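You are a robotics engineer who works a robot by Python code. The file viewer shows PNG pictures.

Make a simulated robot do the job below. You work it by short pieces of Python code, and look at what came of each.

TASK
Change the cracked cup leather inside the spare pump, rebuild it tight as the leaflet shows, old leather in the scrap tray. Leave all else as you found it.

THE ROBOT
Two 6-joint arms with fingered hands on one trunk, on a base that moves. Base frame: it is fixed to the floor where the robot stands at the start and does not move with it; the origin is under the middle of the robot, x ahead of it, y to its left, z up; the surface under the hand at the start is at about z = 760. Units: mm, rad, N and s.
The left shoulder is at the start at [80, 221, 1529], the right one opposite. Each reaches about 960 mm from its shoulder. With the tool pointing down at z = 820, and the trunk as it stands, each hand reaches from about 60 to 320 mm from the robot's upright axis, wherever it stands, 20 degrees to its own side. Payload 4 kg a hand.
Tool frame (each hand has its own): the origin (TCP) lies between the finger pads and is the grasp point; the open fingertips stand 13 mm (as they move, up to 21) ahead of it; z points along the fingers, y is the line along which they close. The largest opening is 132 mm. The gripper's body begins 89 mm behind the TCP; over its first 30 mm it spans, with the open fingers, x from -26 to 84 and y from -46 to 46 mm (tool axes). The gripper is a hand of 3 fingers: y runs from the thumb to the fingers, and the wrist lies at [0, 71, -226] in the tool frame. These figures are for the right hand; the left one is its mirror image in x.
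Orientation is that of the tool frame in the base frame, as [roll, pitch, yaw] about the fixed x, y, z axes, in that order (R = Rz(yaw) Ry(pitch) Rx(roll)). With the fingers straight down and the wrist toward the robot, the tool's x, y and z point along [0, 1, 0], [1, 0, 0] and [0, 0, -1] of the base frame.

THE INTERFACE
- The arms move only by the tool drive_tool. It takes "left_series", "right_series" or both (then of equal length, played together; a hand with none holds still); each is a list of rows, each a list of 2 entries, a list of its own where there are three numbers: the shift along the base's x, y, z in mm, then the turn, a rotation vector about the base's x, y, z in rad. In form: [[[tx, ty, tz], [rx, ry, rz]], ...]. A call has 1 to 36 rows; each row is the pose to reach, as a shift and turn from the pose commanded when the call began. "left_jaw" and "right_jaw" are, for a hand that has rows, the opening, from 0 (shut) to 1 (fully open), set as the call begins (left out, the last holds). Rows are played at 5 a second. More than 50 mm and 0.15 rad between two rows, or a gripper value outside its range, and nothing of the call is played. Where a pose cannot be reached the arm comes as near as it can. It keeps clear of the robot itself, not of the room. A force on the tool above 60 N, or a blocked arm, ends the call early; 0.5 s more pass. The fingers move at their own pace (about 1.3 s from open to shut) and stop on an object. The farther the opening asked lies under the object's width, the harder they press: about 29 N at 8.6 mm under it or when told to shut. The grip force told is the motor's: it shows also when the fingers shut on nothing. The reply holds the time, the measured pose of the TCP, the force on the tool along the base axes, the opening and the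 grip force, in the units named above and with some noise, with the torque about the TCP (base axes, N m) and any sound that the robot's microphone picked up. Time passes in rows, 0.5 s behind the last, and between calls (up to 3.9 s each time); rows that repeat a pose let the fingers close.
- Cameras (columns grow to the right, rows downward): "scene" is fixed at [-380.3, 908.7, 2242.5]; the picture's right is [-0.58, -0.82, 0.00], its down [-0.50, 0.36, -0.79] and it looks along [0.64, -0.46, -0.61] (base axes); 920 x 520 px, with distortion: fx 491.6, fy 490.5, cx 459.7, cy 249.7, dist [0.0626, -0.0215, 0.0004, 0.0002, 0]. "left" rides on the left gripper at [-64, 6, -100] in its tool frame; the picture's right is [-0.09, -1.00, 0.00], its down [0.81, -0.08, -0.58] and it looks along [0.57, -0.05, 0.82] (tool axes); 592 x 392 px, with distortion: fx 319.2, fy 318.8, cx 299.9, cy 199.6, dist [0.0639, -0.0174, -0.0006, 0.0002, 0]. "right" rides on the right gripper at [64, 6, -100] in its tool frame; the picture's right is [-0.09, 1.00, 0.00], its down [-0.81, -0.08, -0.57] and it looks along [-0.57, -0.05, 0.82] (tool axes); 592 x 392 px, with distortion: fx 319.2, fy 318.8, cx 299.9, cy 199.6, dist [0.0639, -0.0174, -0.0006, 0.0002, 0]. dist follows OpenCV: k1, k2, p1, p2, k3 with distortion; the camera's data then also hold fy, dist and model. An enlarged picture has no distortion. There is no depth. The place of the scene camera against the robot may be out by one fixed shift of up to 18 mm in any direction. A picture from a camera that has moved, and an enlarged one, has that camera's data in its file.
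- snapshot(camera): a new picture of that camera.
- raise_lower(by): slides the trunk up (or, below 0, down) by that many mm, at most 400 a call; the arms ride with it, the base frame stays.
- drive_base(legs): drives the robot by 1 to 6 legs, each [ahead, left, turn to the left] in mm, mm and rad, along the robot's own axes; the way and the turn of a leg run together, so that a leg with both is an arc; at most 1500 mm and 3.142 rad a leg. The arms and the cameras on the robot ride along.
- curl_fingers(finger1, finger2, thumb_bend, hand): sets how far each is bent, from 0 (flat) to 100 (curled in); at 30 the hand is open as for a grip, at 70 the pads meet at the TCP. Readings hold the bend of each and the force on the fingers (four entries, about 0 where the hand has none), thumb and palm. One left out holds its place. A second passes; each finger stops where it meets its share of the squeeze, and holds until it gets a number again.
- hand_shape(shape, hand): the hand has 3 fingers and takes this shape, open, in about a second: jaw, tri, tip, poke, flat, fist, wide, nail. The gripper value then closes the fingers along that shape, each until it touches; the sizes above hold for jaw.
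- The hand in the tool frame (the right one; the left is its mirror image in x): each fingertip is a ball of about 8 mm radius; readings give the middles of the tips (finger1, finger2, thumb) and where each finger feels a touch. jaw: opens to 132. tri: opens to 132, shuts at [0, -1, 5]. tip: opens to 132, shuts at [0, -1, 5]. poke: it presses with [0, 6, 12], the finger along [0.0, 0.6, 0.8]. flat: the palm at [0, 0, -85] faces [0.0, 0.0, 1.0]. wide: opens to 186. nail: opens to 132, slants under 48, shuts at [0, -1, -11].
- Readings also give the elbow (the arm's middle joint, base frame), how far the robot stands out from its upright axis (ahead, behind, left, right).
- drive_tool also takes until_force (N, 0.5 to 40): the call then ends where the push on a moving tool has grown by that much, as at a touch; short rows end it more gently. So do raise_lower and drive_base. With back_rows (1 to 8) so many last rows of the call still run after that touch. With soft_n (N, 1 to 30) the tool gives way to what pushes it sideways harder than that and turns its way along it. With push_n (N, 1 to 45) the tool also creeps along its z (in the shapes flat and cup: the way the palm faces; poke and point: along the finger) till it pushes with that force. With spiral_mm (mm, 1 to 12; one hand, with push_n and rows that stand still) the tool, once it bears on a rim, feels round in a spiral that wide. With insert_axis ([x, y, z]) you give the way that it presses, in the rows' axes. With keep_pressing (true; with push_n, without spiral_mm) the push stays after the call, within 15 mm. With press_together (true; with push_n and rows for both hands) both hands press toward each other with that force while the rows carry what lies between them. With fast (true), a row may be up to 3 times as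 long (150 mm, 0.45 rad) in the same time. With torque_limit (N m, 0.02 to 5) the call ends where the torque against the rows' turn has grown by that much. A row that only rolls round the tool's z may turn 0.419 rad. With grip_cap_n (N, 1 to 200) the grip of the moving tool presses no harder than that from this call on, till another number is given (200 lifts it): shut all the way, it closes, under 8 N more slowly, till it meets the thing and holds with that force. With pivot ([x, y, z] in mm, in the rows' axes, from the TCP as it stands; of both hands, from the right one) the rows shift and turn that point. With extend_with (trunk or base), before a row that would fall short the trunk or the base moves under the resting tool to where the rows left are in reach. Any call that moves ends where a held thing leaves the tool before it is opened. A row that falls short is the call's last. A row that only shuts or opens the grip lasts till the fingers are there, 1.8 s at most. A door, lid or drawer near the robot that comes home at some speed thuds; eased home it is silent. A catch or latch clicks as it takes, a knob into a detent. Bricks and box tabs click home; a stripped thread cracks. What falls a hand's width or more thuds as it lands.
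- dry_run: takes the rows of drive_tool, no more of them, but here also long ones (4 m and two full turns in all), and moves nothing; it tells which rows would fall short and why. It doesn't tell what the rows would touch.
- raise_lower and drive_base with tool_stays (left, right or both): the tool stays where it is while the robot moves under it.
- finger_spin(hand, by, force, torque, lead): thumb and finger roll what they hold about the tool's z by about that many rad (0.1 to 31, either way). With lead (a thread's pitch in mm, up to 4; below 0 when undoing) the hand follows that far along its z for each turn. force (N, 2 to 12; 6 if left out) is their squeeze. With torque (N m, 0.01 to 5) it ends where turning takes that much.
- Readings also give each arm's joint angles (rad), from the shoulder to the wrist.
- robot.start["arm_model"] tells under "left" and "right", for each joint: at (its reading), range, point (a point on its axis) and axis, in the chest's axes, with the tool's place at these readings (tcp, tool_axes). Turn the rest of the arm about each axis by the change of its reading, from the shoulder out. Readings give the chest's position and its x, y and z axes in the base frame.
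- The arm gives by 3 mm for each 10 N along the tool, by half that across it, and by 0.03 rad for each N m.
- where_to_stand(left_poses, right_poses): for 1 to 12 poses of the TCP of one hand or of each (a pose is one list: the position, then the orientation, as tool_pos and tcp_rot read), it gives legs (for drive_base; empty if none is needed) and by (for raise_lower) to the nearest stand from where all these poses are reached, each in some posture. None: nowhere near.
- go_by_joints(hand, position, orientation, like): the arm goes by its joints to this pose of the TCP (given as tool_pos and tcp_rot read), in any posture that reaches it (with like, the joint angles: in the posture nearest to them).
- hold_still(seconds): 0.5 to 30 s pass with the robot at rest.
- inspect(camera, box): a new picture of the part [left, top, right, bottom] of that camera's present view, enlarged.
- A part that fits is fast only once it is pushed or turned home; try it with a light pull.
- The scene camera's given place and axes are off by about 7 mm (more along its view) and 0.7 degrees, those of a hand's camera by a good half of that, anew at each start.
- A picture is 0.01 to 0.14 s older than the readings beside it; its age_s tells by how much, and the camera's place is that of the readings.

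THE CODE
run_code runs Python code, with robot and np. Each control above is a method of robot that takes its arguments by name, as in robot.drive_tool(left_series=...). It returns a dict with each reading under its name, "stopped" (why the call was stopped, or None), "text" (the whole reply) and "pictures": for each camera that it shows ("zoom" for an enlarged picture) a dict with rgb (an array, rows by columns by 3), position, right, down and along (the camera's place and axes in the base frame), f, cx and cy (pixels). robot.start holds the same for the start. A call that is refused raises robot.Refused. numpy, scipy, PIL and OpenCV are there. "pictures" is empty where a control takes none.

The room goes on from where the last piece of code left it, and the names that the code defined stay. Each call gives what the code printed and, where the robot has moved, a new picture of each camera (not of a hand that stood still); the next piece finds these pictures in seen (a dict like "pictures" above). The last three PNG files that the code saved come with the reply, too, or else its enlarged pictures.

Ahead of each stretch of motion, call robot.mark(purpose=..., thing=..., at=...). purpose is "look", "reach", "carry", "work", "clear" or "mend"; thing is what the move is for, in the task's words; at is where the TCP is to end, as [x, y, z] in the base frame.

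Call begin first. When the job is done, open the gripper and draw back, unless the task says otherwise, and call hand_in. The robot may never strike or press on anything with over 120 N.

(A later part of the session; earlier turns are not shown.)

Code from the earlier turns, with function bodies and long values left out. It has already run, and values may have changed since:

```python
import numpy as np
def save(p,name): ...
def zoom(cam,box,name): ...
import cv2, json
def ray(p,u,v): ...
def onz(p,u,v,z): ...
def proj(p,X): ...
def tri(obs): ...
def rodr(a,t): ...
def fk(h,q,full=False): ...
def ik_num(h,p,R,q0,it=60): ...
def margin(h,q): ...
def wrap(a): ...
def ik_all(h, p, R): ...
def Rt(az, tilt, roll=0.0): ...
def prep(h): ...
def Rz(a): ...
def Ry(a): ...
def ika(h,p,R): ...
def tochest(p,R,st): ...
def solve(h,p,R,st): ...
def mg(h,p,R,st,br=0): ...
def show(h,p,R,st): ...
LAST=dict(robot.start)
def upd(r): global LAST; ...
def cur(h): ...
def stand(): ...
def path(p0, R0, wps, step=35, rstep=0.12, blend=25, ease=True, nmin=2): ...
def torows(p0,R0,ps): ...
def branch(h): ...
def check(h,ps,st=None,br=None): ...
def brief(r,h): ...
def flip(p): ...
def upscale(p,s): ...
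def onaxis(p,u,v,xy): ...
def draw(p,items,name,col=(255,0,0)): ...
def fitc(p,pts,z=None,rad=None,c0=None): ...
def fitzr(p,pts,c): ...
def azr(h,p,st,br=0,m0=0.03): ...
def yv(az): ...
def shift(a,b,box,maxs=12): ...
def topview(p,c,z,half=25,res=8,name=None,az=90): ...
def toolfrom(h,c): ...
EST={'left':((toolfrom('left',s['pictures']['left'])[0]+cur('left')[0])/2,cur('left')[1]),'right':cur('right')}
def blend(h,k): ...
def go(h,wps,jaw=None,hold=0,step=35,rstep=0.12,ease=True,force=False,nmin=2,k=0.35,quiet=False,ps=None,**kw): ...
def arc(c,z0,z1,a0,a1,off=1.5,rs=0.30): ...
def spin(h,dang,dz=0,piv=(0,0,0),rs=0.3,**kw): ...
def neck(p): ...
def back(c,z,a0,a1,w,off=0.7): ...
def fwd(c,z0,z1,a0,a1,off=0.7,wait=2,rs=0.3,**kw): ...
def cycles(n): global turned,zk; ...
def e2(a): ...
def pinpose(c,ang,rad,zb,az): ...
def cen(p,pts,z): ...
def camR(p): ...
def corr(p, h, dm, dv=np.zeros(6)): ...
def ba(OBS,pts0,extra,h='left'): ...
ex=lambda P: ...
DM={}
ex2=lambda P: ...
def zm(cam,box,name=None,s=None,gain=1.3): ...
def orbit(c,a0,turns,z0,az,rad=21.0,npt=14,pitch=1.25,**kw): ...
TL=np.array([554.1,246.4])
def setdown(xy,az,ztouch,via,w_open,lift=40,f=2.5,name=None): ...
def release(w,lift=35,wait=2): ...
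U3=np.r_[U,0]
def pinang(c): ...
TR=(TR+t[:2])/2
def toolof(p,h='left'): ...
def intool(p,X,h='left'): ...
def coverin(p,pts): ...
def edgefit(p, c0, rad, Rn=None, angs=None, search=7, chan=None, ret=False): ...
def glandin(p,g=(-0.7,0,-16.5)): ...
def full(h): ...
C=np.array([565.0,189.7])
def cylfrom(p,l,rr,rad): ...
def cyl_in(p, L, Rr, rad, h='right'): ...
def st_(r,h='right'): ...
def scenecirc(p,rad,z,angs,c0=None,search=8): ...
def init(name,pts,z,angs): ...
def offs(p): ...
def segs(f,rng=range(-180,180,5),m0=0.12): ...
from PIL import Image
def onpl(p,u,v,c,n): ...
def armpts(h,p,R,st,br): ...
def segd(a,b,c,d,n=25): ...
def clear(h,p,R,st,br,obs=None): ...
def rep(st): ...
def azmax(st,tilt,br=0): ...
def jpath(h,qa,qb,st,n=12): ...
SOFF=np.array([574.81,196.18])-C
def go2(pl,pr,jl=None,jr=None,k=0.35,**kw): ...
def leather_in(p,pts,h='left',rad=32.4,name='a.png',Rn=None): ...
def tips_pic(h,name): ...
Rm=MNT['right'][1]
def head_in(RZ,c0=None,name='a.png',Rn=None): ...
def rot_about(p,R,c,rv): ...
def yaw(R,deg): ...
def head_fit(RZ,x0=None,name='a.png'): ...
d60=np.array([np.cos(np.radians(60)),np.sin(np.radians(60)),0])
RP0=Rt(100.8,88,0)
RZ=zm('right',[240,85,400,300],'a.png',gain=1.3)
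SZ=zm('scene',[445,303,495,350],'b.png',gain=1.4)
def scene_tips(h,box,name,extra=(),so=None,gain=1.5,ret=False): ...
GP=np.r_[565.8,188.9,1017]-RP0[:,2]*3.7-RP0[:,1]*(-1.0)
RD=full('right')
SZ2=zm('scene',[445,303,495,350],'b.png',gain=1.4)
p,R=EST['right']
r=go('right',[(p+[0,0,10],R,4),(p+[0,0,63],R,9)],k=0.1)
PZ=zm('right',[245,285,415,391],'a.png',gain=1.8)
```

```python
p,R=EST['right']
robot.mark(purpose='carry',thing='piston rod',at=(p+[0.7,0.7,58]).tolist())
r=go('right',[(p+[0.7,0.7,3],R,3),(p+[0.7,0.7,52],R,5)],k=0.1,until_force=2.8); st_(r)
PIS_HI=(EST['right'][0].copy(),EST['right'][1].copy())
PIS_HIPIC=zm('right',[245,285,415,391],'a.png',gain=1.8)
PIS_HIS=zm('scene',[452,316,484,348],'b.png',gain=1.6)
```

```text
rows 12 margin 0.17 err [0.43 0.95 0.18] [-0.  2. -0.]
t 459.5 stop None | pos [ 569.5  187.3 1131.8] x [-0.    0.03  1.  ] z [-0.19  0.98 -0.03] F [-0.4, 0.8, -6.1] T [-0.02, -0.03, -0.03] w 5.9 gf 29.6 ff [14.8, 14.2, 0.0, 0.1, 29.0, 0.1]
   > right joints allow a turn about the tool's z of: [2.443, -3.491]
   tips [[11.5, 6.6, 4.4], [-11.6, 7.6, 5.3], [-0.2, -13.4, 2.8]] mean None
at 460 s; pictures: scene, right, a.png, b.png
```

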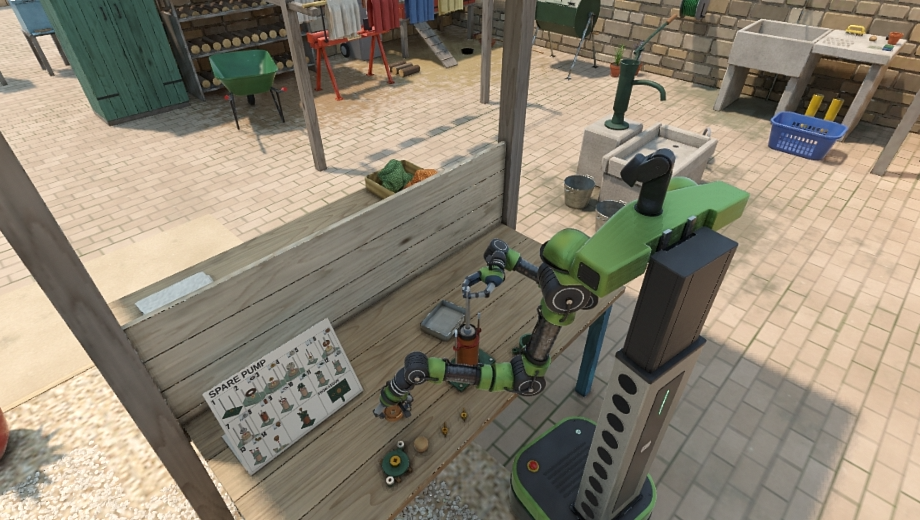

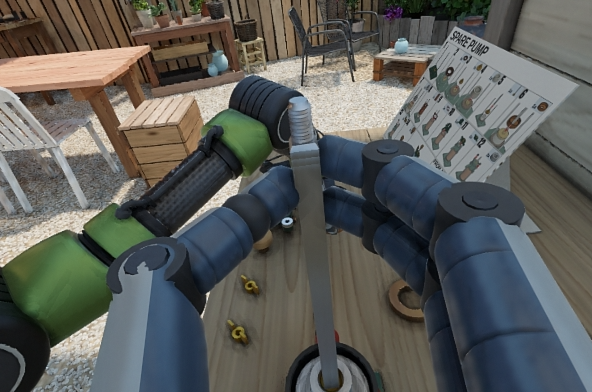

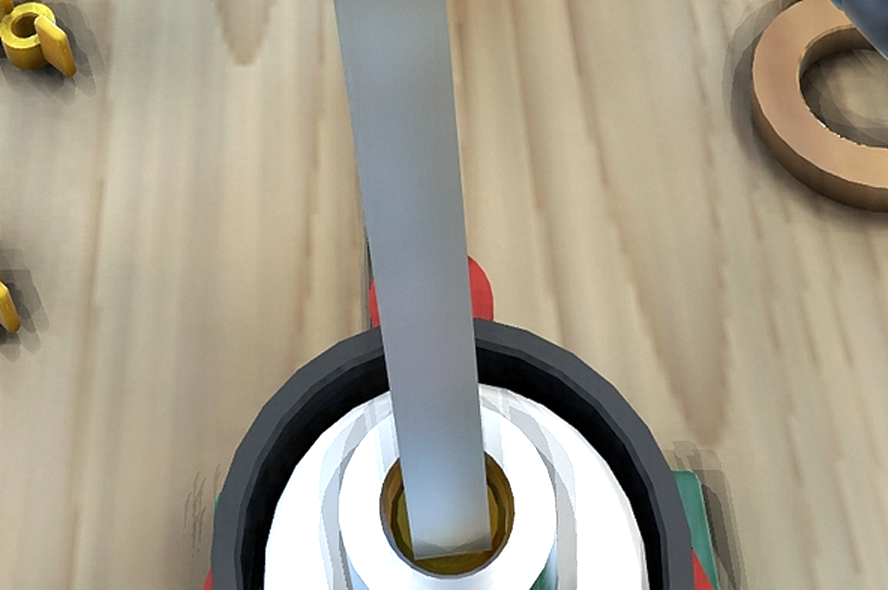

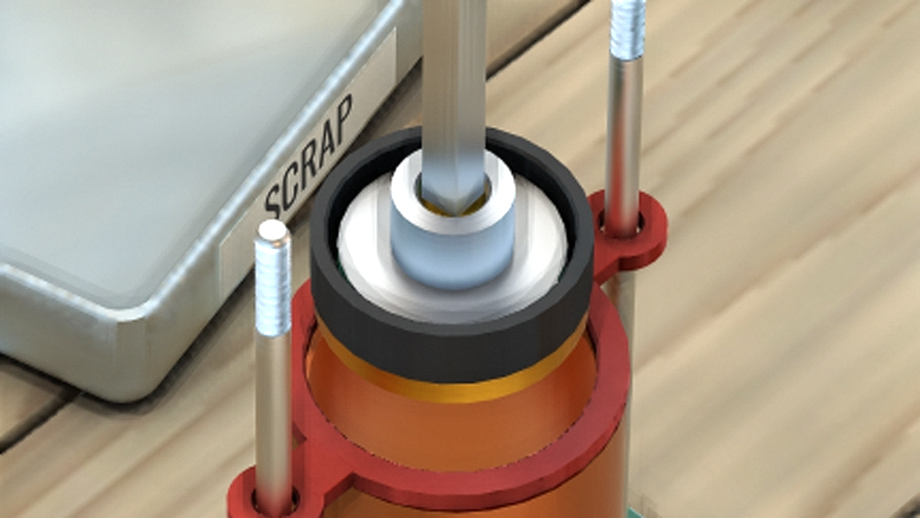

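```python
p,R=EST['right']; SP=np.array([690,-30.])
ROFF=np.array([0,-3.1,4.0])   # rod axis in the tool
R60p=yaw(R,-40.8); tg=np.r_[SP,956]-R60p@ROFF; tg[2]=956
ps=path(p,R,[(p+[0,0,8],R,10),(p+[85,14,10],yaw(R,-3),22),((680,90,1120),yaw(R,-22),30),(tg+[0,0,70],R60p,30),(tg+[0,0,14],R60p,20)],rstep=0.08)
print(len(ps),check('right',ps).round(2))
robot.mark(purpose='carry',thing='piston rod',at=tg.tolist())
r=go('right',[],ps=ps,k=0.3); st_(r)
a=zm('scene',[470,265,540,335],'a.png',gain=1.4)
```

```text
18 [0.18 0.18 0.17 0.17 0.16 0.19 0.23 0.27 0.31 0.33 0.35 0.37 0.39 0.41 0.42 0.43 0.43 0.43]
rows 18 margin 0.16 err [ 0.91 -0.79 -1.  ] [-4.  2. -1.]
t 463.6 stop None | pos [691.6 -35.8 969. ] x [0.02 0.03 1.  ] z [ 0.5   0.86 -0.04] F [-0.3, -0.1, -5.5] T [0.0, 0.03, 0.02] w 6.0 gf 28.8 ff [15.9, 13.1, 0.0, 0.0, 29.1, 0.0]
   > right joints allow a turn about the tool's z of: [2.269, -2.967]
   tips [[11.9, 6.2, 4.9], [-11.6, 7.6, 5.3], [-0.6, -14.1, 4.1]] mean None
at 464 s; pictures: scene, right, a.png
```

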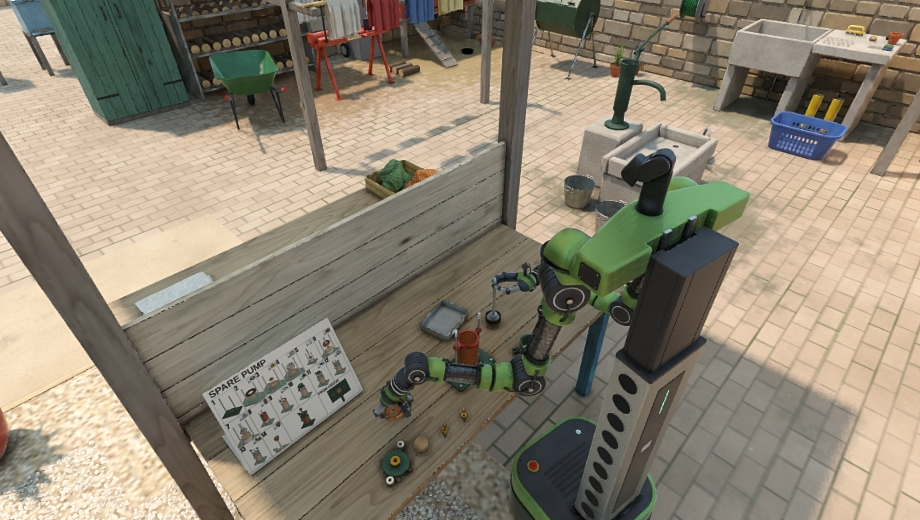

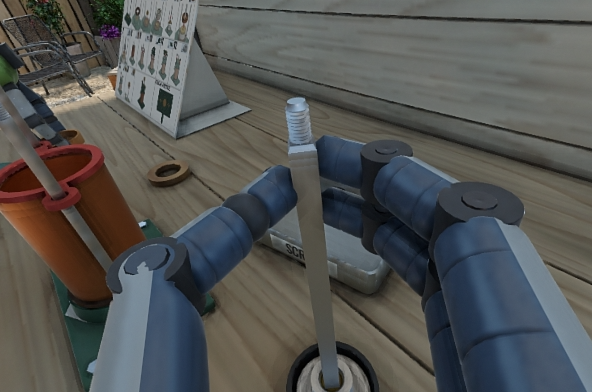

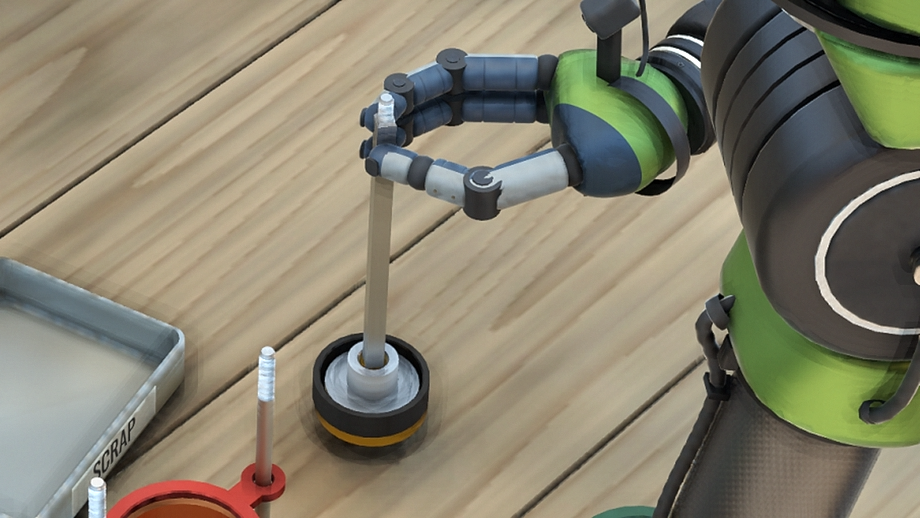

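```python
p,R=EST['right']
r=go('right',[(p+[0,0,-8],R,4),(p+[0,0,-22],R,2.5)],k=0.3,until_force=4); st_(r)
SPa=zm('scene',[470,265,540,335],'a.png',gain=1.4)
```

```text
rows 9 margin 0.43 err [ 1.04  0.85 11.2 ] [-3.  0. -1.]
t 465.4 stop stopped in row 7 (right hand): the force on the tool changed by as much as was asked; the commanded pose now lies on the row's line, as far along as the tool got | pos [692.  -34.4 958.9] x [0.02 0.03 1.  ] z [ 0.5   0.86 -0.04] F [0.2, -0.7, -3.3] T [0.04, 0.03, -0.03] w 6.0 gf 28.7 ff [16.3, 12.8, 0.0, 0.0, 29.1, 0.1]
   > right joints allow a turn about the tool's z of: [2.094, -2.967]
   > stopped in row 7 (right hand): the force on the tool changed by as much as was asked; the commanded pose now lies on the row's line, as far along as the tool got
   tips [[11.9, 6.2, 4.9], [-11.6, 7.6, 5.3], [-0.6, -14.1, 4.1]] mean None
at 465 s; pictures: scene, right, a.png
```

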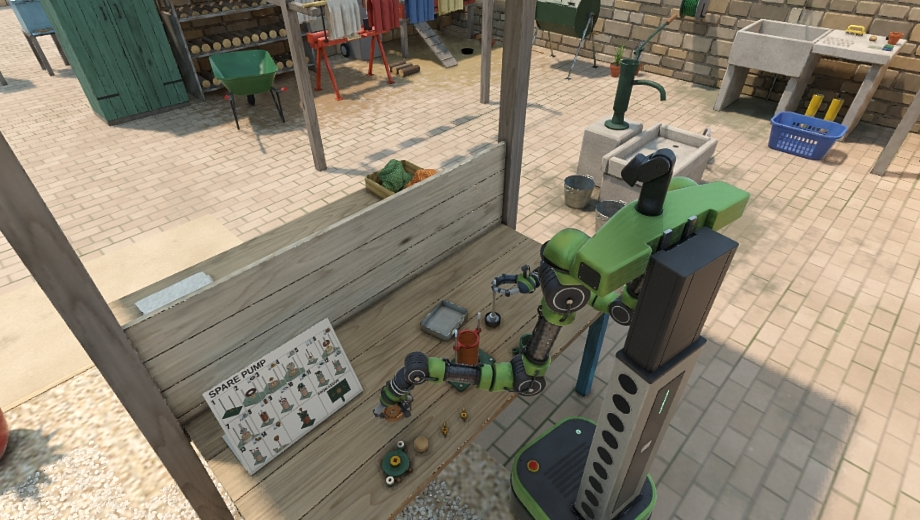

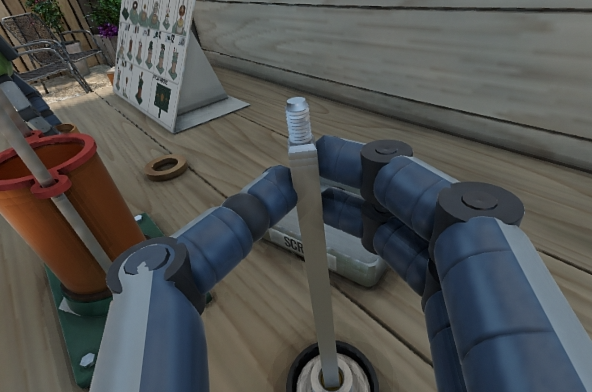

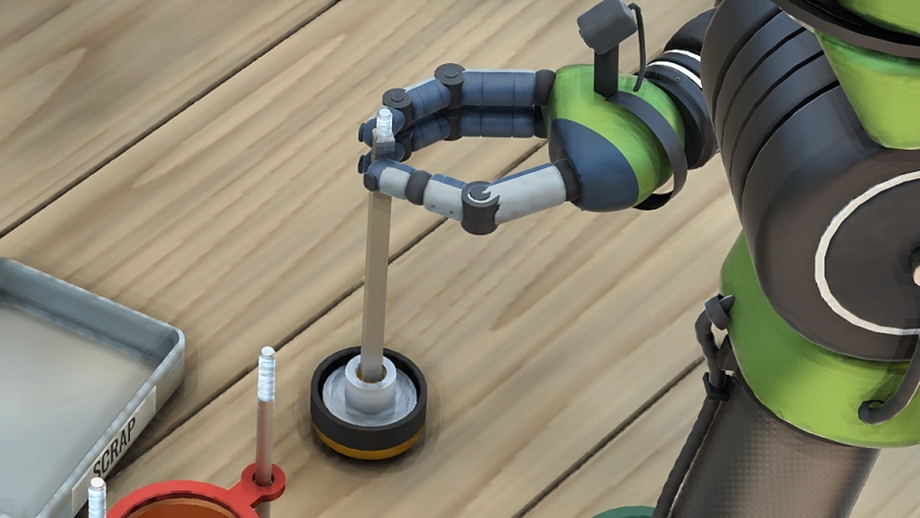

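```python
p,R=EST['right']; PX=(p+R@np.array([0,-3.5,4.0]))[:2]; print('rod axis',PX)
def jtrace(h,ps,br=0):
    Q=np.array([solve(h,p,R,stand())[br] for p,R in ps]); return Q,np.abs(np.diff(Q,axis=0)).max(0).round(2)
RO_=Rt(60,24,180)
for sg in (1,-1):
    W=[(p-d60*45,R,20)]+[(np.r_[PX-d60*b,z],Rt(60,t,sg*ro)) for b,z,t,ro in [(75,945,72,45),(85,915,55,90),(75,880,38,135),(45,850,26,175),(18,830,24,180)]]
    ps=path(p+[0,0,-1],R,W,step=30,rstep=0.135)
    Q,dq=jtrace('right',ps); print(sg,len(ps),check('right',ps).min().round(2),dq,Q[[0,len(Q)//3,2*len(Q)//3,-1]].round(2))
PZ=zm('scene',[481,309,505,333],'a.png',gain=1.6)
print(PZ['f']/np.dot(np.r_[700,-23,780]-PZ['position'],PZ['along']))
```

```text
rod axis [690.97 -29.19]
Traceback (most recent call last):
  File "code159", line 6, in <module>
    W=[(p-d60*45,R,20)]+[(np.r_[PX-d60*b,z],Rt(60,t,sg*ro)) for b,z,t,ro in [(75,945,72,45),(85,915,55,90),(75,880,38,135),(45,850,26,175),(18,830,24,180)]]
                                ~~^~~~~~
ValueError: operands could not be broadcast together with shapes (2,) (3,)
at 465 s; pictures: none, as the robot has not moved
```

```python
for sg in (1,-1):
    W=[(p-d60*45,R,20)]+[(np.r_[PX,z]-d60*b,Rt(60,t,sg*ro)) for b,z,t,ro in [(75,945,72,45),(85,915,55,90),(75,880,38,135),(45,850,26,175),(18,830,24,180)]]
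    ps=path(p+[0,0,-1],R,W,step=30,rstep=0.135)
    Q,dq=jtrace('right',ps); print(sg,len(ps),check('right',ps).min().round(2),dq,Q[[0,len(Q)//3,2*len(Q)//3,-1]].round(2))
PZ=zm('scene',[481,309,505,333],'a.png',gain=1.6)
print(PZ['f']/np.dot(np.r_[700,-23,780]-PZ['position'],PZ['along']))
```

```text
1 29 -0.06 [0.05 0.07 0.   0.1  0.3  0.12 5.96] [[-0.15  0.03  0.    1.58  1.54 -1.59  0.06]
 [-0.05 -0.15  0.    1.77  1.77 -1.4   0.93]
 [-0.32 -0.27  0.    2.    0.8  -0.5   2.7 ]
 [-0.64  0.07  0.    1.73 -0.53 -1.19 -1.78]]
-1 29 0.16 [0.04 0.04 0.   0.08 0.11 0.07 0.1 ] [[-0.15  0.03  0.    1.58  1.54 -1.59  0.06]
 [-0.14 -0.06  0.    1.97  0.77 -1.82 -0.27]
 [-0.46 -0.02  0.    2.02 -0.2  -1.7  -1.09]
 [-0.64  0.07  0.    1.73 -0.53 -1.19 -1.78]]
3.7759647361036377
at 465 s; pictures: a.png
```

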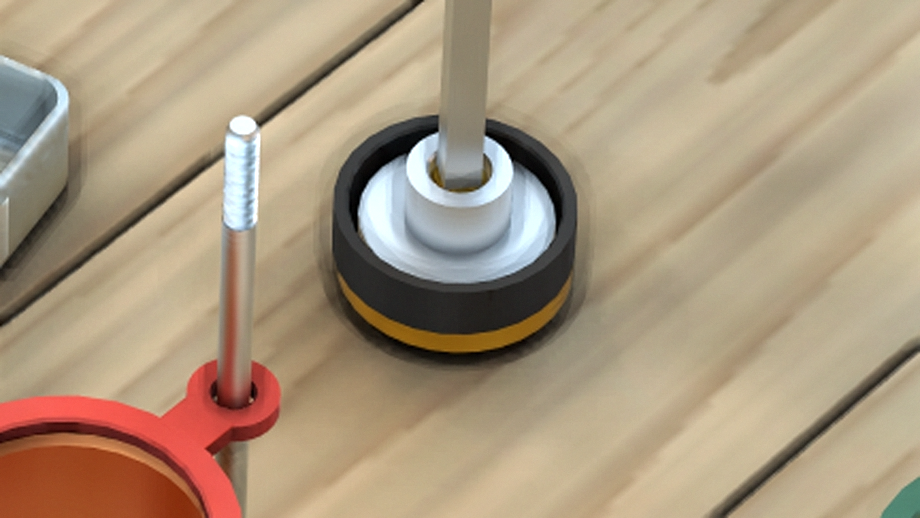

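```python
p,R=EST['right']; PIS_AT=(p+[0,0,-0.8],R.copy())
RO_=Rt(60,23,180)
W=[(p-d60*45,R,20)]+[(np.r_[PX,z]-d60*b,Rt(60,t,-ro)) for b,z,t,ro in [(75,945,72,45),(85,915,55,90),(75,880,38,135),(45,850,26,175),(22,828,23,180)]]
ps=[(p+[0,0,-0.8],R)]*3+path(p+[0,0,-0.8],R,W,step=30,rstep=0.135)
# distance of hand and camera from the head on its rest, and from the rod
for q,Q in ps[::3]:
    pts=np.array([q+Q@np.array(v) for v in [(84,0,-100),(0,46,-100),(0,-46,-100),(0,50,5),(0,-50,5),(0,71,-226),(0,0,-89)]])
    print(q.round(0),'head',np.linalg.norm(pts[:,:2]-[490,-49],axis=1).min().round(0),'rod',np.linalg.norm(pts[:,:2]-PX,axis=1).min().round(0),'low',pts[:,2].min().round(0))
robot.mark(purpose='reach',thing='old cup leather',at=ps[-1][0].tolist())
r=go('right',[],ps=ps,jaw=86/132,grip_cap_n=7,k=0.4); st_(r)
RD=full('right'); save(RD,'a.png')
a=zm('scene',[470,265,540,335],'b.png',gain=1.4)
```

```text
[692. -34. 958.] head 122.0 rod 47.0 low 958.0
[687. -43. 958.] head 122.0 rod 47.0 low 958.0
[666. -77. 956.] head 129.0 rod 69.0 low 949.0
[659. -87. 950.] head 130.0 rod 71.0 low 925.0
[653. -95. 941.] head 106.0 rod 66.0 low 903.0
[650. -99. 927.] head 96.0 rod 56.0 low 883.0
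[ 649. -102.  912.] head 96.0 rod 51.0 low 869.0
[651. -98. 896.] head 109.0 rod 49.0 low 859.0
[654. -94. 879.] head 125.0 rod 57.0 low 854.0
[662. -79. 863.] head 108.0 rod 61.0 low 848.0
[675. -57. 838.] head 93.0 rod 58.0 low 833.0
rows 32 margin 0.16 err [-1.17 -1.06 -0.5 ] [-6.  7. -0.]
t 473.5 stop None | pos [678.8 -49.3 827.5] x [-0.46 -0.8  -0.38] z [ 0.19  0.33 -0.92] F [0.8, -0.5, 0.8] T [-0.01, 0.03, 0.03] w 87.1 gf 0.1 ff [0.0, 0.0, 0.0, 0.0, 0.0, 0.0]
   > right joints allow a turn about the tool's z of: [1.396, -0.873]
   tips [[12.1, 50.7, 4.6], [-12.1, 51.0, 5.0], [-0.2, -52.2, 4.2]] mean None
at 474 s; pictures: scene, right, a.png, b.png
```

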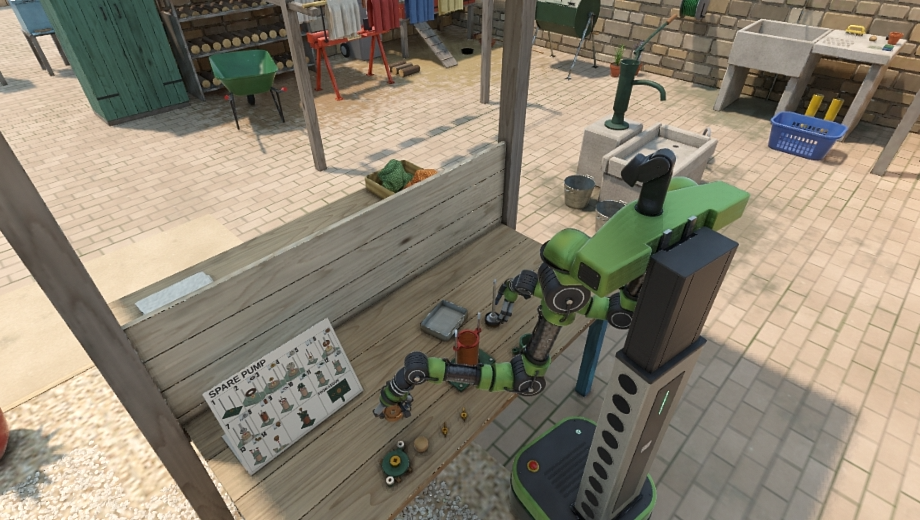

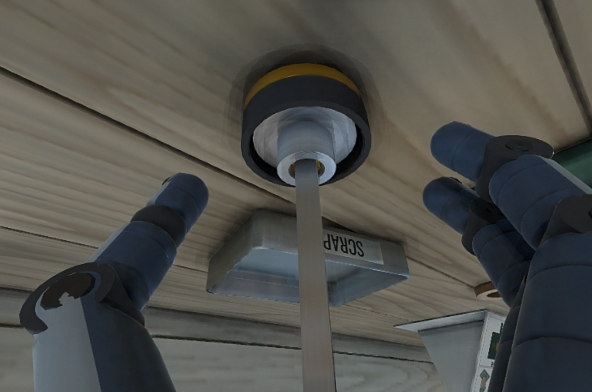

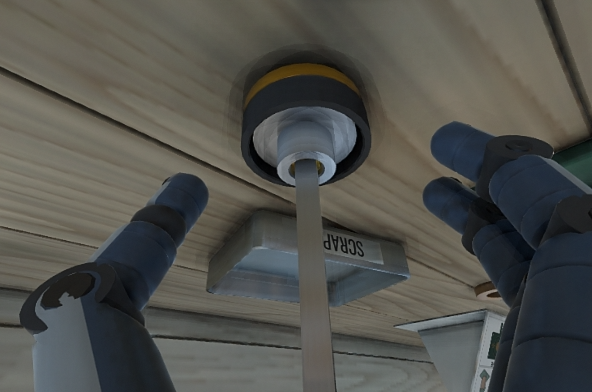

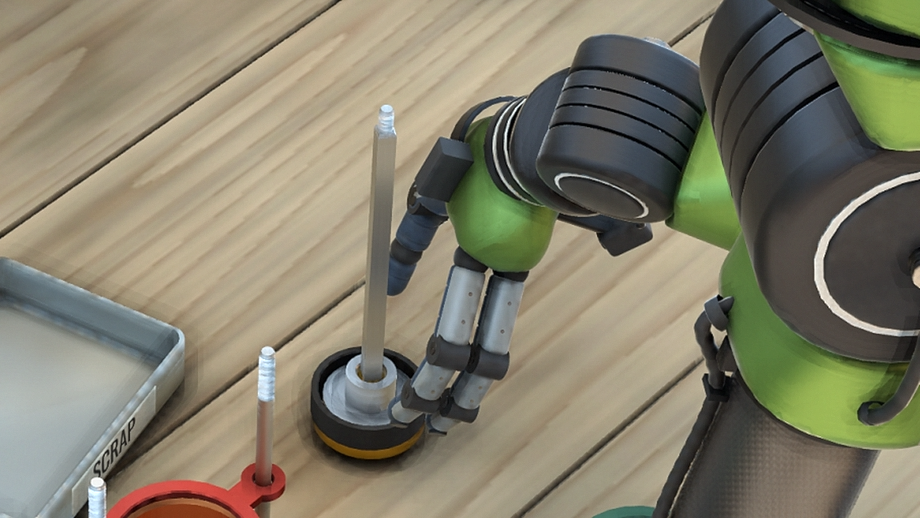

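```python
p,R=EST['right']; so=np.r_[SOFF,0]
for uv in [(441,137),(472,145),(415,185),(445,200),(447,215),(392,200)]:
    o,d=ray(a,*uv); o=o-so
    print(uv,[ (R.T@(o+d*((p+R[:,1]*yy-o)@R[:,1])/(d@R[:,1])-p)).round(0) for yy in (0,12)])
RZ=zm('right',[215,45,400,200],'a.png',gain=2.2)
```

```text
(441, 137) [array([ -47.,   -0., -136.]), array([ -53.,   12., -145.])]
(472, 145) [array([ -28.,   -0., -136.]), array([ -35.,   12., -145.])]
(415, 185) [array([ -45.,    0., -101.]), array([ -52.,   12., -110.])]
(445, 200) [array([-25.,  -0., -96.]), array([ -32.,   12., -105.])]
(447, 215) [array([-19.,   0., -87.]), array([-26.,  12., -96.])]
(392, 200) [array([-52.,   0., -87.]), array([-59.,  12., -97.])]
at 474 s; pictures: a.png
```

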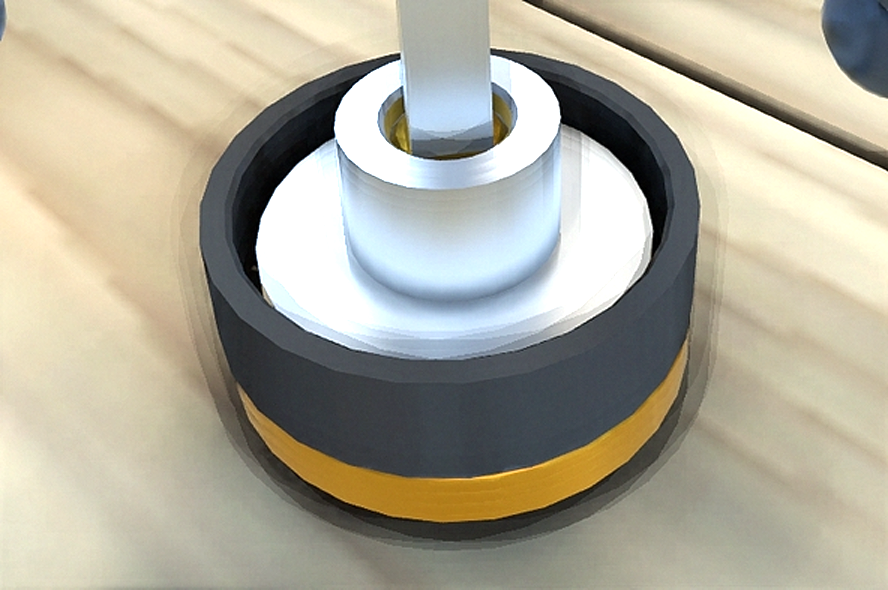

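```python
x,e=fitc(RZ,[(199,235),(700,220),(450,384),(270,100),(625,92),(260,325),(640,320)],rad=32.4,c0=783); print(x,e)
c,e=edgefit(RZ,x,32.4,angs=np.r_[100:215:4,265:380:4],search=4); print(c,e)
xh,e=fitzr(RZ,[(335,120),(560,120),(448,189),(370,75),(530,78),(370,168),(528,168)],c[:2]); print('hub',xh,e)
xb,e=fitzr(RZ,[(377,120),(516,120),(448,160)],c[:2]); print('bore',xb,e)
ct=intool(RZ,c,'right'); print(ct,'world by EST',p+R@ct)
draw(RZ,[(c,32.4),(np.r_[c[:2],xh[0]],xh[1]),(c-[0,0,16],32.4),(c-[0,0,24],31)],'a.png')
```

```text
[691.4  -29.59 786.94] 0.72
[691.42 -29.64 786.75] 0.26
hub [798.37  13.86] 0.87
bore [798.54   8.76] 0.28
[-6.05 -2.28 44.19] world by EST [692.79 -30.12 789.41]
at 474 s; pictures: a.png
```

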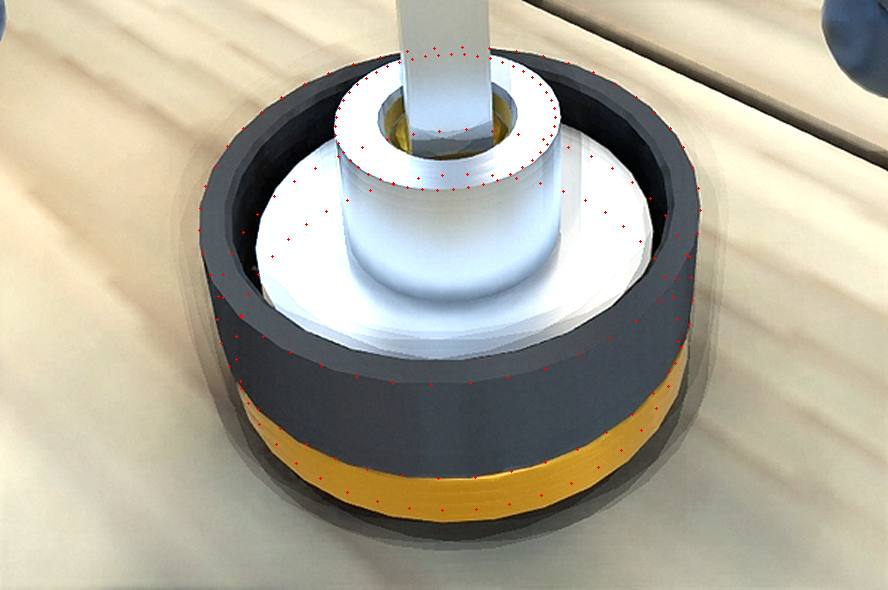

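```python
p,R=EST['right']; lip=p+R@ct; RO_=Rt(60,27,180)
tg=lip-[0,0,8.0]-RO_@np.array([0,0.6,4.7]); print(lip,tg,mg('right',tg,RO_,stand(),0))
robot.mark(purpose='reach',thing='old cup leather',at=tg.tolist())
r=go('right',[(tg+[0,0,20]-d60*3,RO_,12),(tg,RO_,6)],until_force=2.5,jaw=82/132); st_(r)
RZ=zm('right',[150,60,480,320],'a.png',gain=2.0)
a=zm('scene',[470,265,540,335],'b.png',gain=1.4)
```

```text
[692.79 -30.12 789.41] [692.24 -32.27 785.59] 0.9812630654249672
rows 7 margin 0.83 err [-2.24 -0.23  0.21] [-1. -5. -0.]
t 476.1 stop None | pos [690.  -32.5 785.8] x [-0.44 -0.77 -0.46] z [ 0.23  0.39 -0.89] F [-0.8, 0.3, -0.2] T [0.0, 0.02, 0.05] w 82.5 gf 0.1 ff [0.0, 0.1, 0.0, 0.0, 0.0, 0.1]
   > right joints allow a turn about the tool's z of: [5.236, -0.873]
   tips [[12.2, 49.6, 5.0], [-12.5, 49.5, 4.8], [-0.1, -49.9, 4.5]] mean None
at 476 s; pictures: scene, right, a.png, b.png
```

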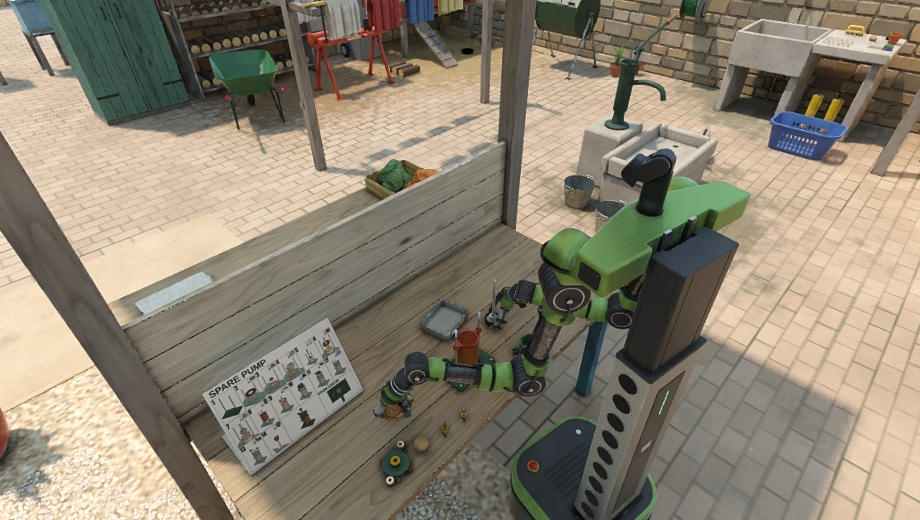

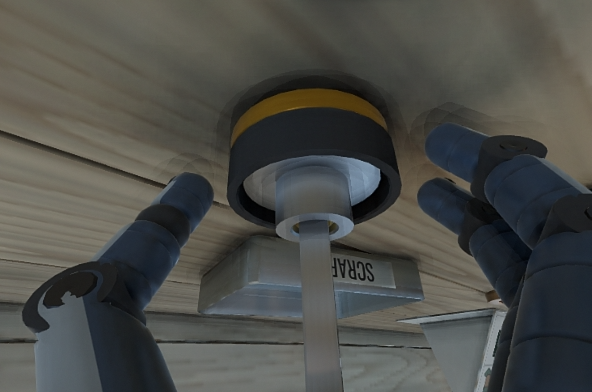

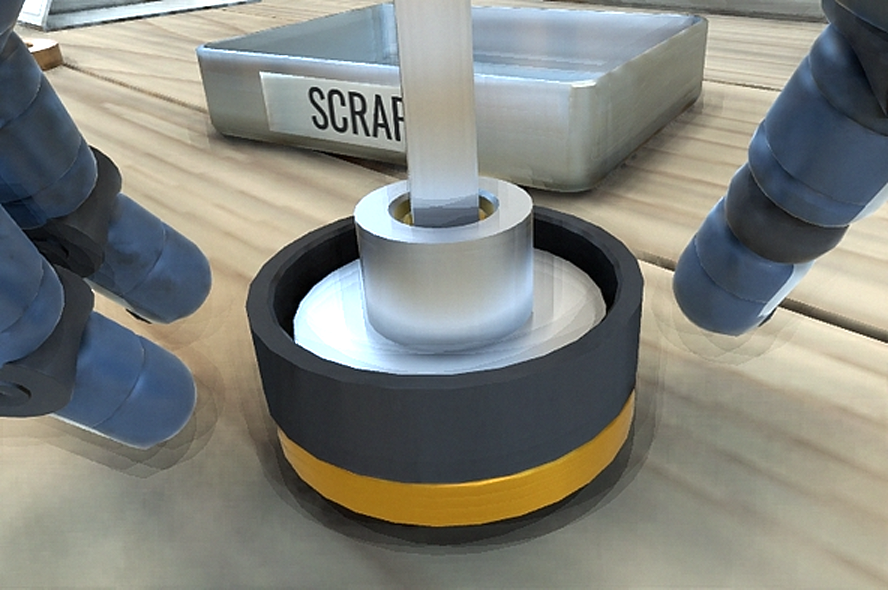

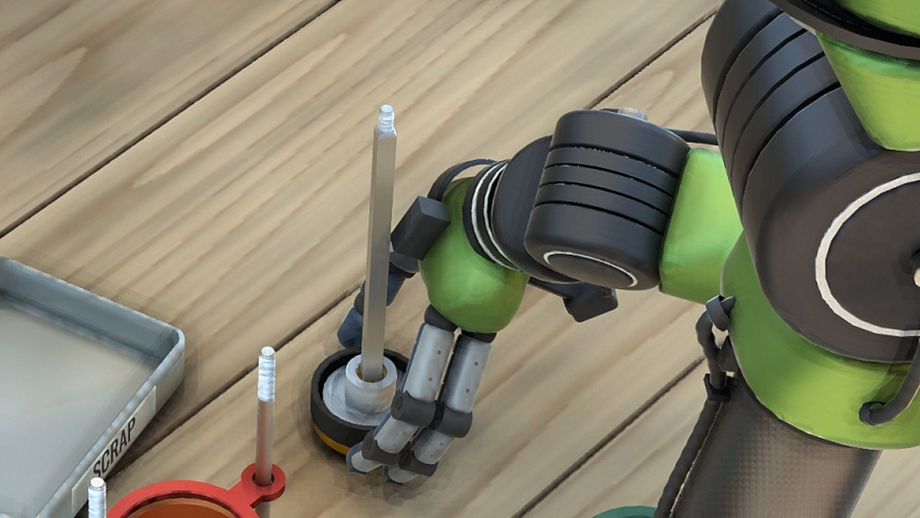

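```python
p,R=EST['right']
x,e=fitc(RZ,[(247,300),(643,280),(450,388),(300,237),(590,224),(300,362),(600,352)],rad=32.4,c0=786); print(x,e)
c,e=edgefit(RZ,x,32.4,angs=np.r_[105:215:4,265:375:4],search=4); print(c,e)
xh,e=fitzr(RZ,[(355,212),(533,203),(445,243),(385,186),(505,182),(385,234),(508,230)],c[:2]); print('hub',xh,e)
ct=intool(RZ,c,'right'); lip=p+R@ct; print(ct,'world by EST',lip)
for t in LAST['right_fingertips']:
    w=p+R@np.array(t)-lip; print('tip rel lip: ahead %.1f side %.1f up %.1f'%(w@d60,w@R[:,1],w[2]))
draw(RZ,[(c,32.4),(np.r_[c[:2],xh[0]],xh[1]),(c-[0,0,16],32.4),(c-[0,0,26],31)],'a.png')
```

```text
[691.2  -30.88 788.49] 0.89
[690.72 -31.27 788.83] 0.23
hub [800.99  13.96] 1.05
[-4.   -0.01 -1.8 ] world by EST [692.83 -29.98 789.09]
tip rel lip: ahead -11.3 side 49.6 up -13.5
tip rel lip: ahead 10.6 side 49.5 up -2.1
tip rel lip: ahead -0.6 side -49.9 up -7.3
at 476 s; pictures: a.png
```

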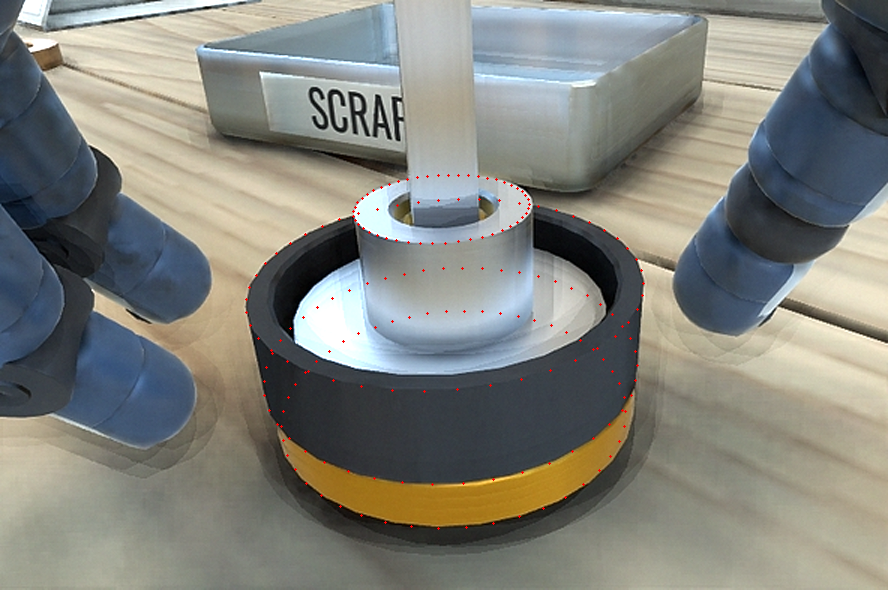

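```python
p,R=EST['right']
r=go('right',[],hold=9,jaw=50/132,grip_cap_n=7,k=0.1); st_(r); print(r.get('right_touch'))
OG0=zm('right',[150,60,480,320],None,gain=2.0); SPb=zm('scene',[470,265,540,335],None,gain=1.4); print('rod tip',shift(SPa,SPb,(374,100,400,135)))
p,R=EST['right']
robot.mark(purpose='carry',thing='old cup leather',at=(p+[0,0,32]).tolist())
r=go('right',[(p+[0,0,6],R,3),(p+[0,0,32],R,6)],k=0.1,until_force=4); st_(r); print(r.get('right_touch'))
OG1=zm('right',[150,60,480,320],'a.png',gain=2.0); SPc=zm('scene',[470,265,540,335],'b.png',gain=1.4); print('rod tip',shift(SPb,SPc,(374,100,400,135)))
for bx in [(340,170,550,260),(330,350,560,410),(280,230,360,330)]: print(shift(OG0,OG1,bx,25))
```

```text
rows 9 margin 0.98 err [-1.66 -0.25 -0.87] [-2. -2. -1.]
t 478.4 stop None | pos [689.8 -32.6 784.8] x [-0.44 -0.77 -0.45] z [ 0.23  0.39 -0.89] F [1.4, -0.1, 0.6] T [0.01, 0.03, 0.0] w 57.8 gf 6.9 ff [2.9, 2.5, 0.0, 0.0, 6.3, 0.0]
   > right joints allow a turn about the tool's z of: [5.236, -0.873]
   tips [[11.9, 36.0, 5.1], [-12.1, 34.8, 5.6], [-0.1, -39.2, 4.7]] mean [0.98, -0.08, 0.09]
[[9.9, 30.7, 6.4], [-10.2, 29.3, 4.3], [0.5, -32.2, 3.3]]
rod tip (array([ 2.76, -4.25]), 0.609)
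rows 8 margin 0.90 err [ -1.49  -1.13 -31.98] [-1. -2.  0.]
t 479.6 stop stopped in row 3 (right hand): the force on the tool changed by as much as was asked; the commanded pose now lies on the row's line, as far along as the tool got | pos [689.8 -33.5 785.6] x [-0.44 -0.77 -0.46] z [ 0.23  0.39 -0.89] F [0.9, -0.6, 1.0] T [0.04, 0.09, -0.01] w 57.5 gf 7.6 ff [3.7, 2.8, 0.1, 0.1, 6.5, 0.0]
   > right joints allow a turn about the tool's z of: [5.236, -0.873]
   > stopped in row 3 (right hand): the force on the tool changed by as much as was asked; the commanded pose now lies on the row's line, as far along as the tool got
   tips [[11.9, 36.0, 5.1], [-11.9, 35.4, 5.1], [-0.5, -37.7, 4.2]] mean None
[[10.5, 29.5, 5.3], [-10.2, 30.5, 3.9], [1.0, -32.8, 3.1]]
rod tip (array([-1.02,  3.38]), 0.932)
(array([-5.08,  5.72]), 0.982)
(array([-3.39,  8.14]), 0.995)
(array([-2.56,  6.41]), 0.993)
at 480 s; pictures: scene, right, a.png, b.png
```

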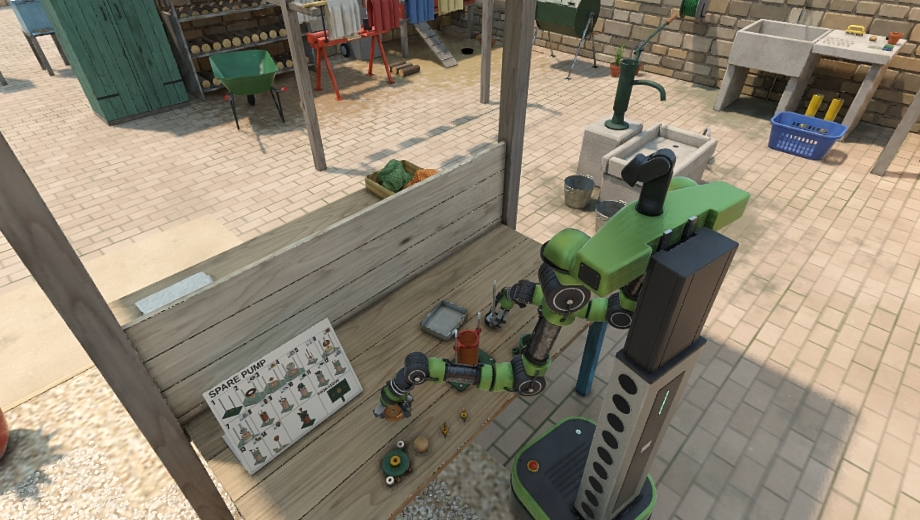

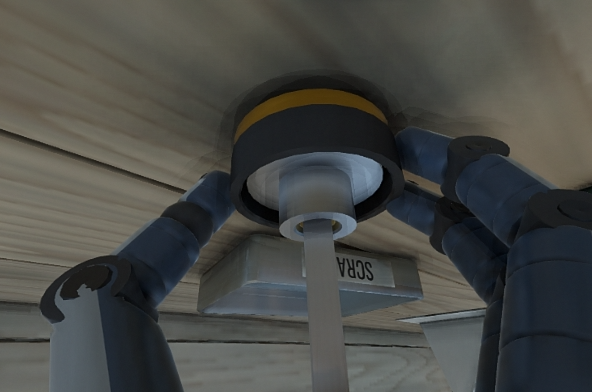

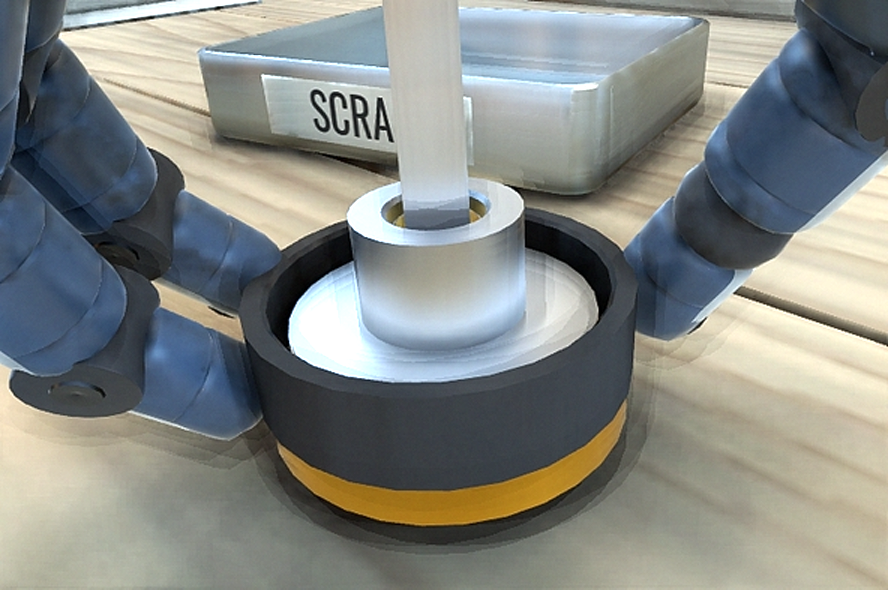

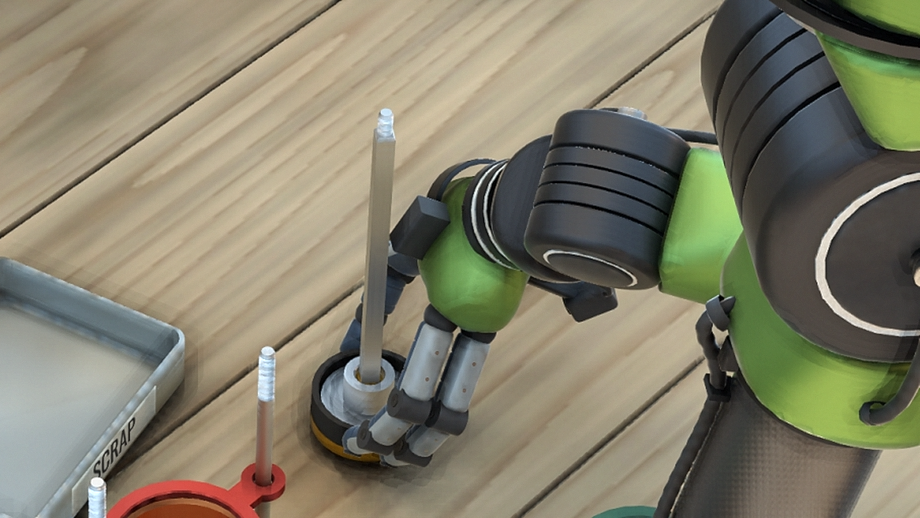

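```python
p,R=EST['right']; p=p+[0,0,0]
r=go('right',[],ps=[(p+[0.4,0,z],R) for z in (1.5,3.5,6,9)],hold=2,k=0.3); st_(r); print(r.get('right_touch'))
OG2=zm('right',[150,60,480,320],'a.png',gain=2.0); SPd=zm('scene',[470,265,540,335],'b.png',gain=1.4); print('rod tip',shift(SPc,SPd,(374,100,400,135),25))
for bx in [(340,170,550,260),(330,350,560,410),(280,230,360,330)]: print(shift(OG1,OG2,bx,25))
```

```text
rows 6 margin 0.96 err [ 1.2 -0.2 -2.2] [-1.  0.  0.]
t 480.9 stop None | pos [691.4 -33.7 792.4] x [-0.44 -0.77 -0.45] z [ 0.23  0.39 -0.89] F [0.3, -0.1, -6.5] T [0.01, 0.0, 0.0] w 57.2 gf 7.4 ff [3.4, 2.3, 0.0, 0.0, 5.4, 0.2]
   > right joints allow a turn about the tool's z of: [5.236, -0.873]
   tips [[11.6, 36.5, 5.0], [-12.3, 35.2, 4.3], [-0.5, -37.7, 4.2]] mean [-0.04, -0.1, -5.88]
[[9.4, 31.4, 5.3], [-9.8, 29.0, 3.6], [1.6, -31.3, 4.4]]
rod tip (array([ 7.79, 21.91]), 0.351)
(array([-1, 25]), -1)
(array([25, 25]), -1)
(array([-3.  ,  9.12]), 0.868)
at 481 s; pictures: scene, right, a.png, b.png
```

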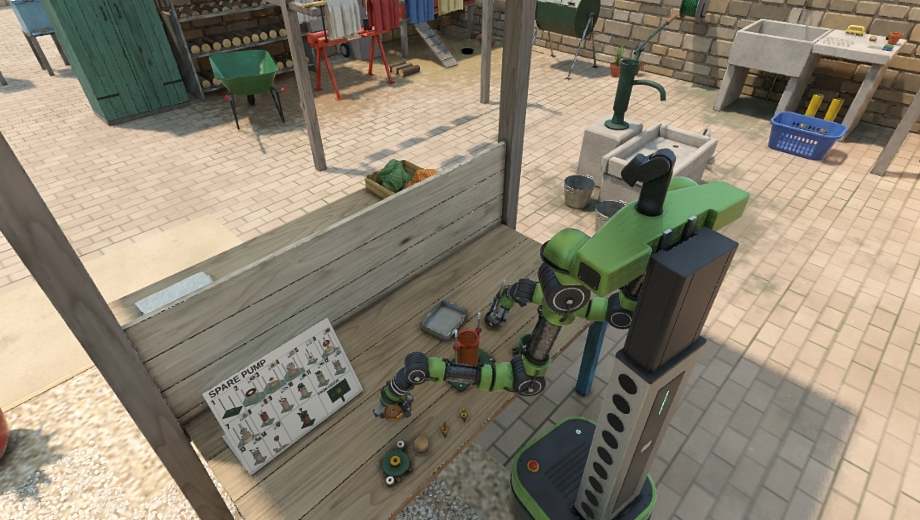

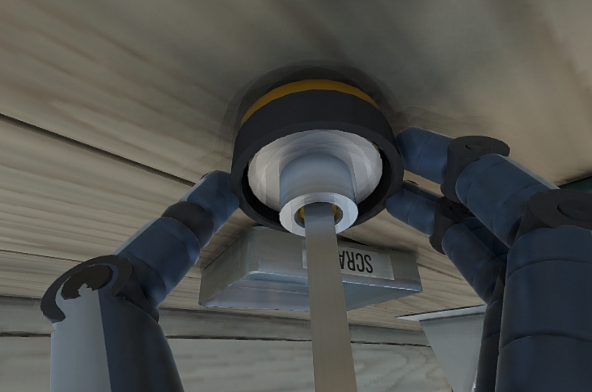

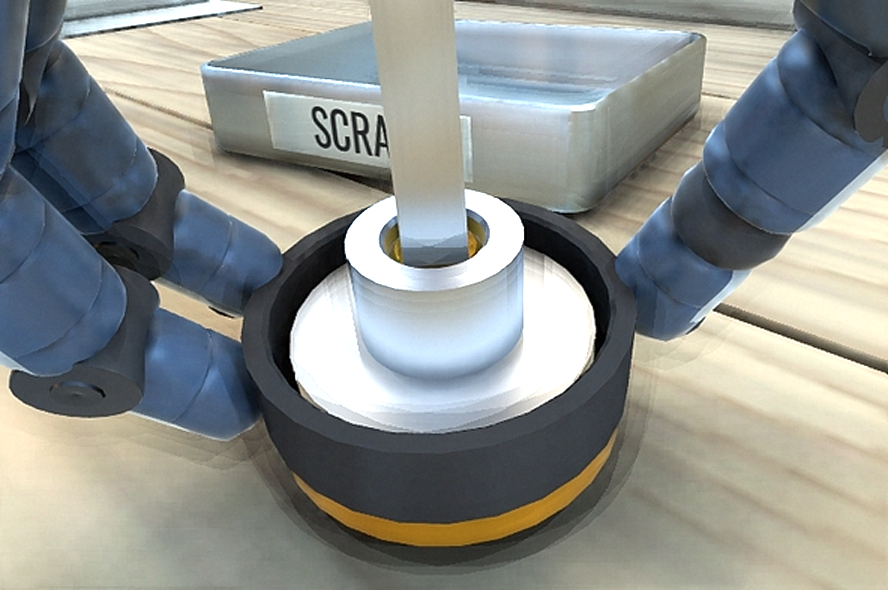

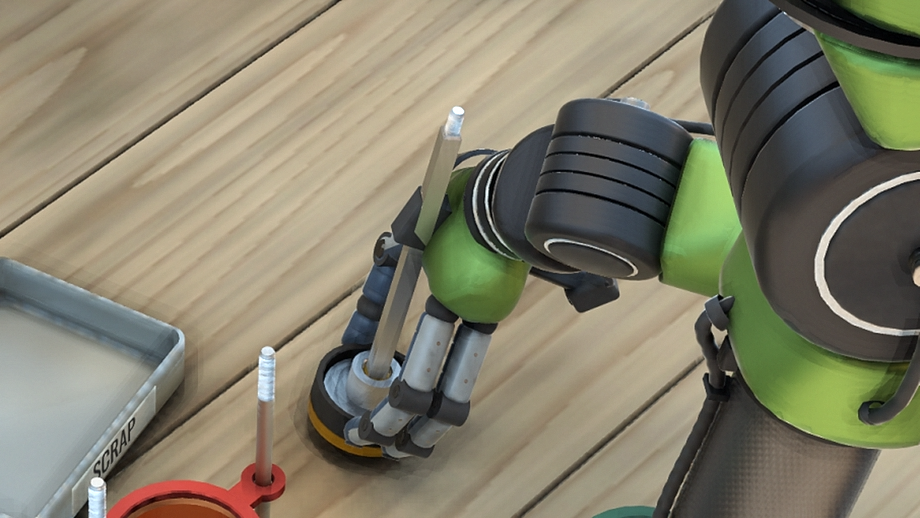

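```python
a=zm('scene',[215,395,262,440],'a.png',gain=1.15)
a=zm('scene',[228,430,295,475],'b.png',gain=1.15)
RZ=zm('right',[235,70,400,250],'c.png',gain=2.4)
```

```text
at 481 s; pictures: a.png, b.png, c.png
```

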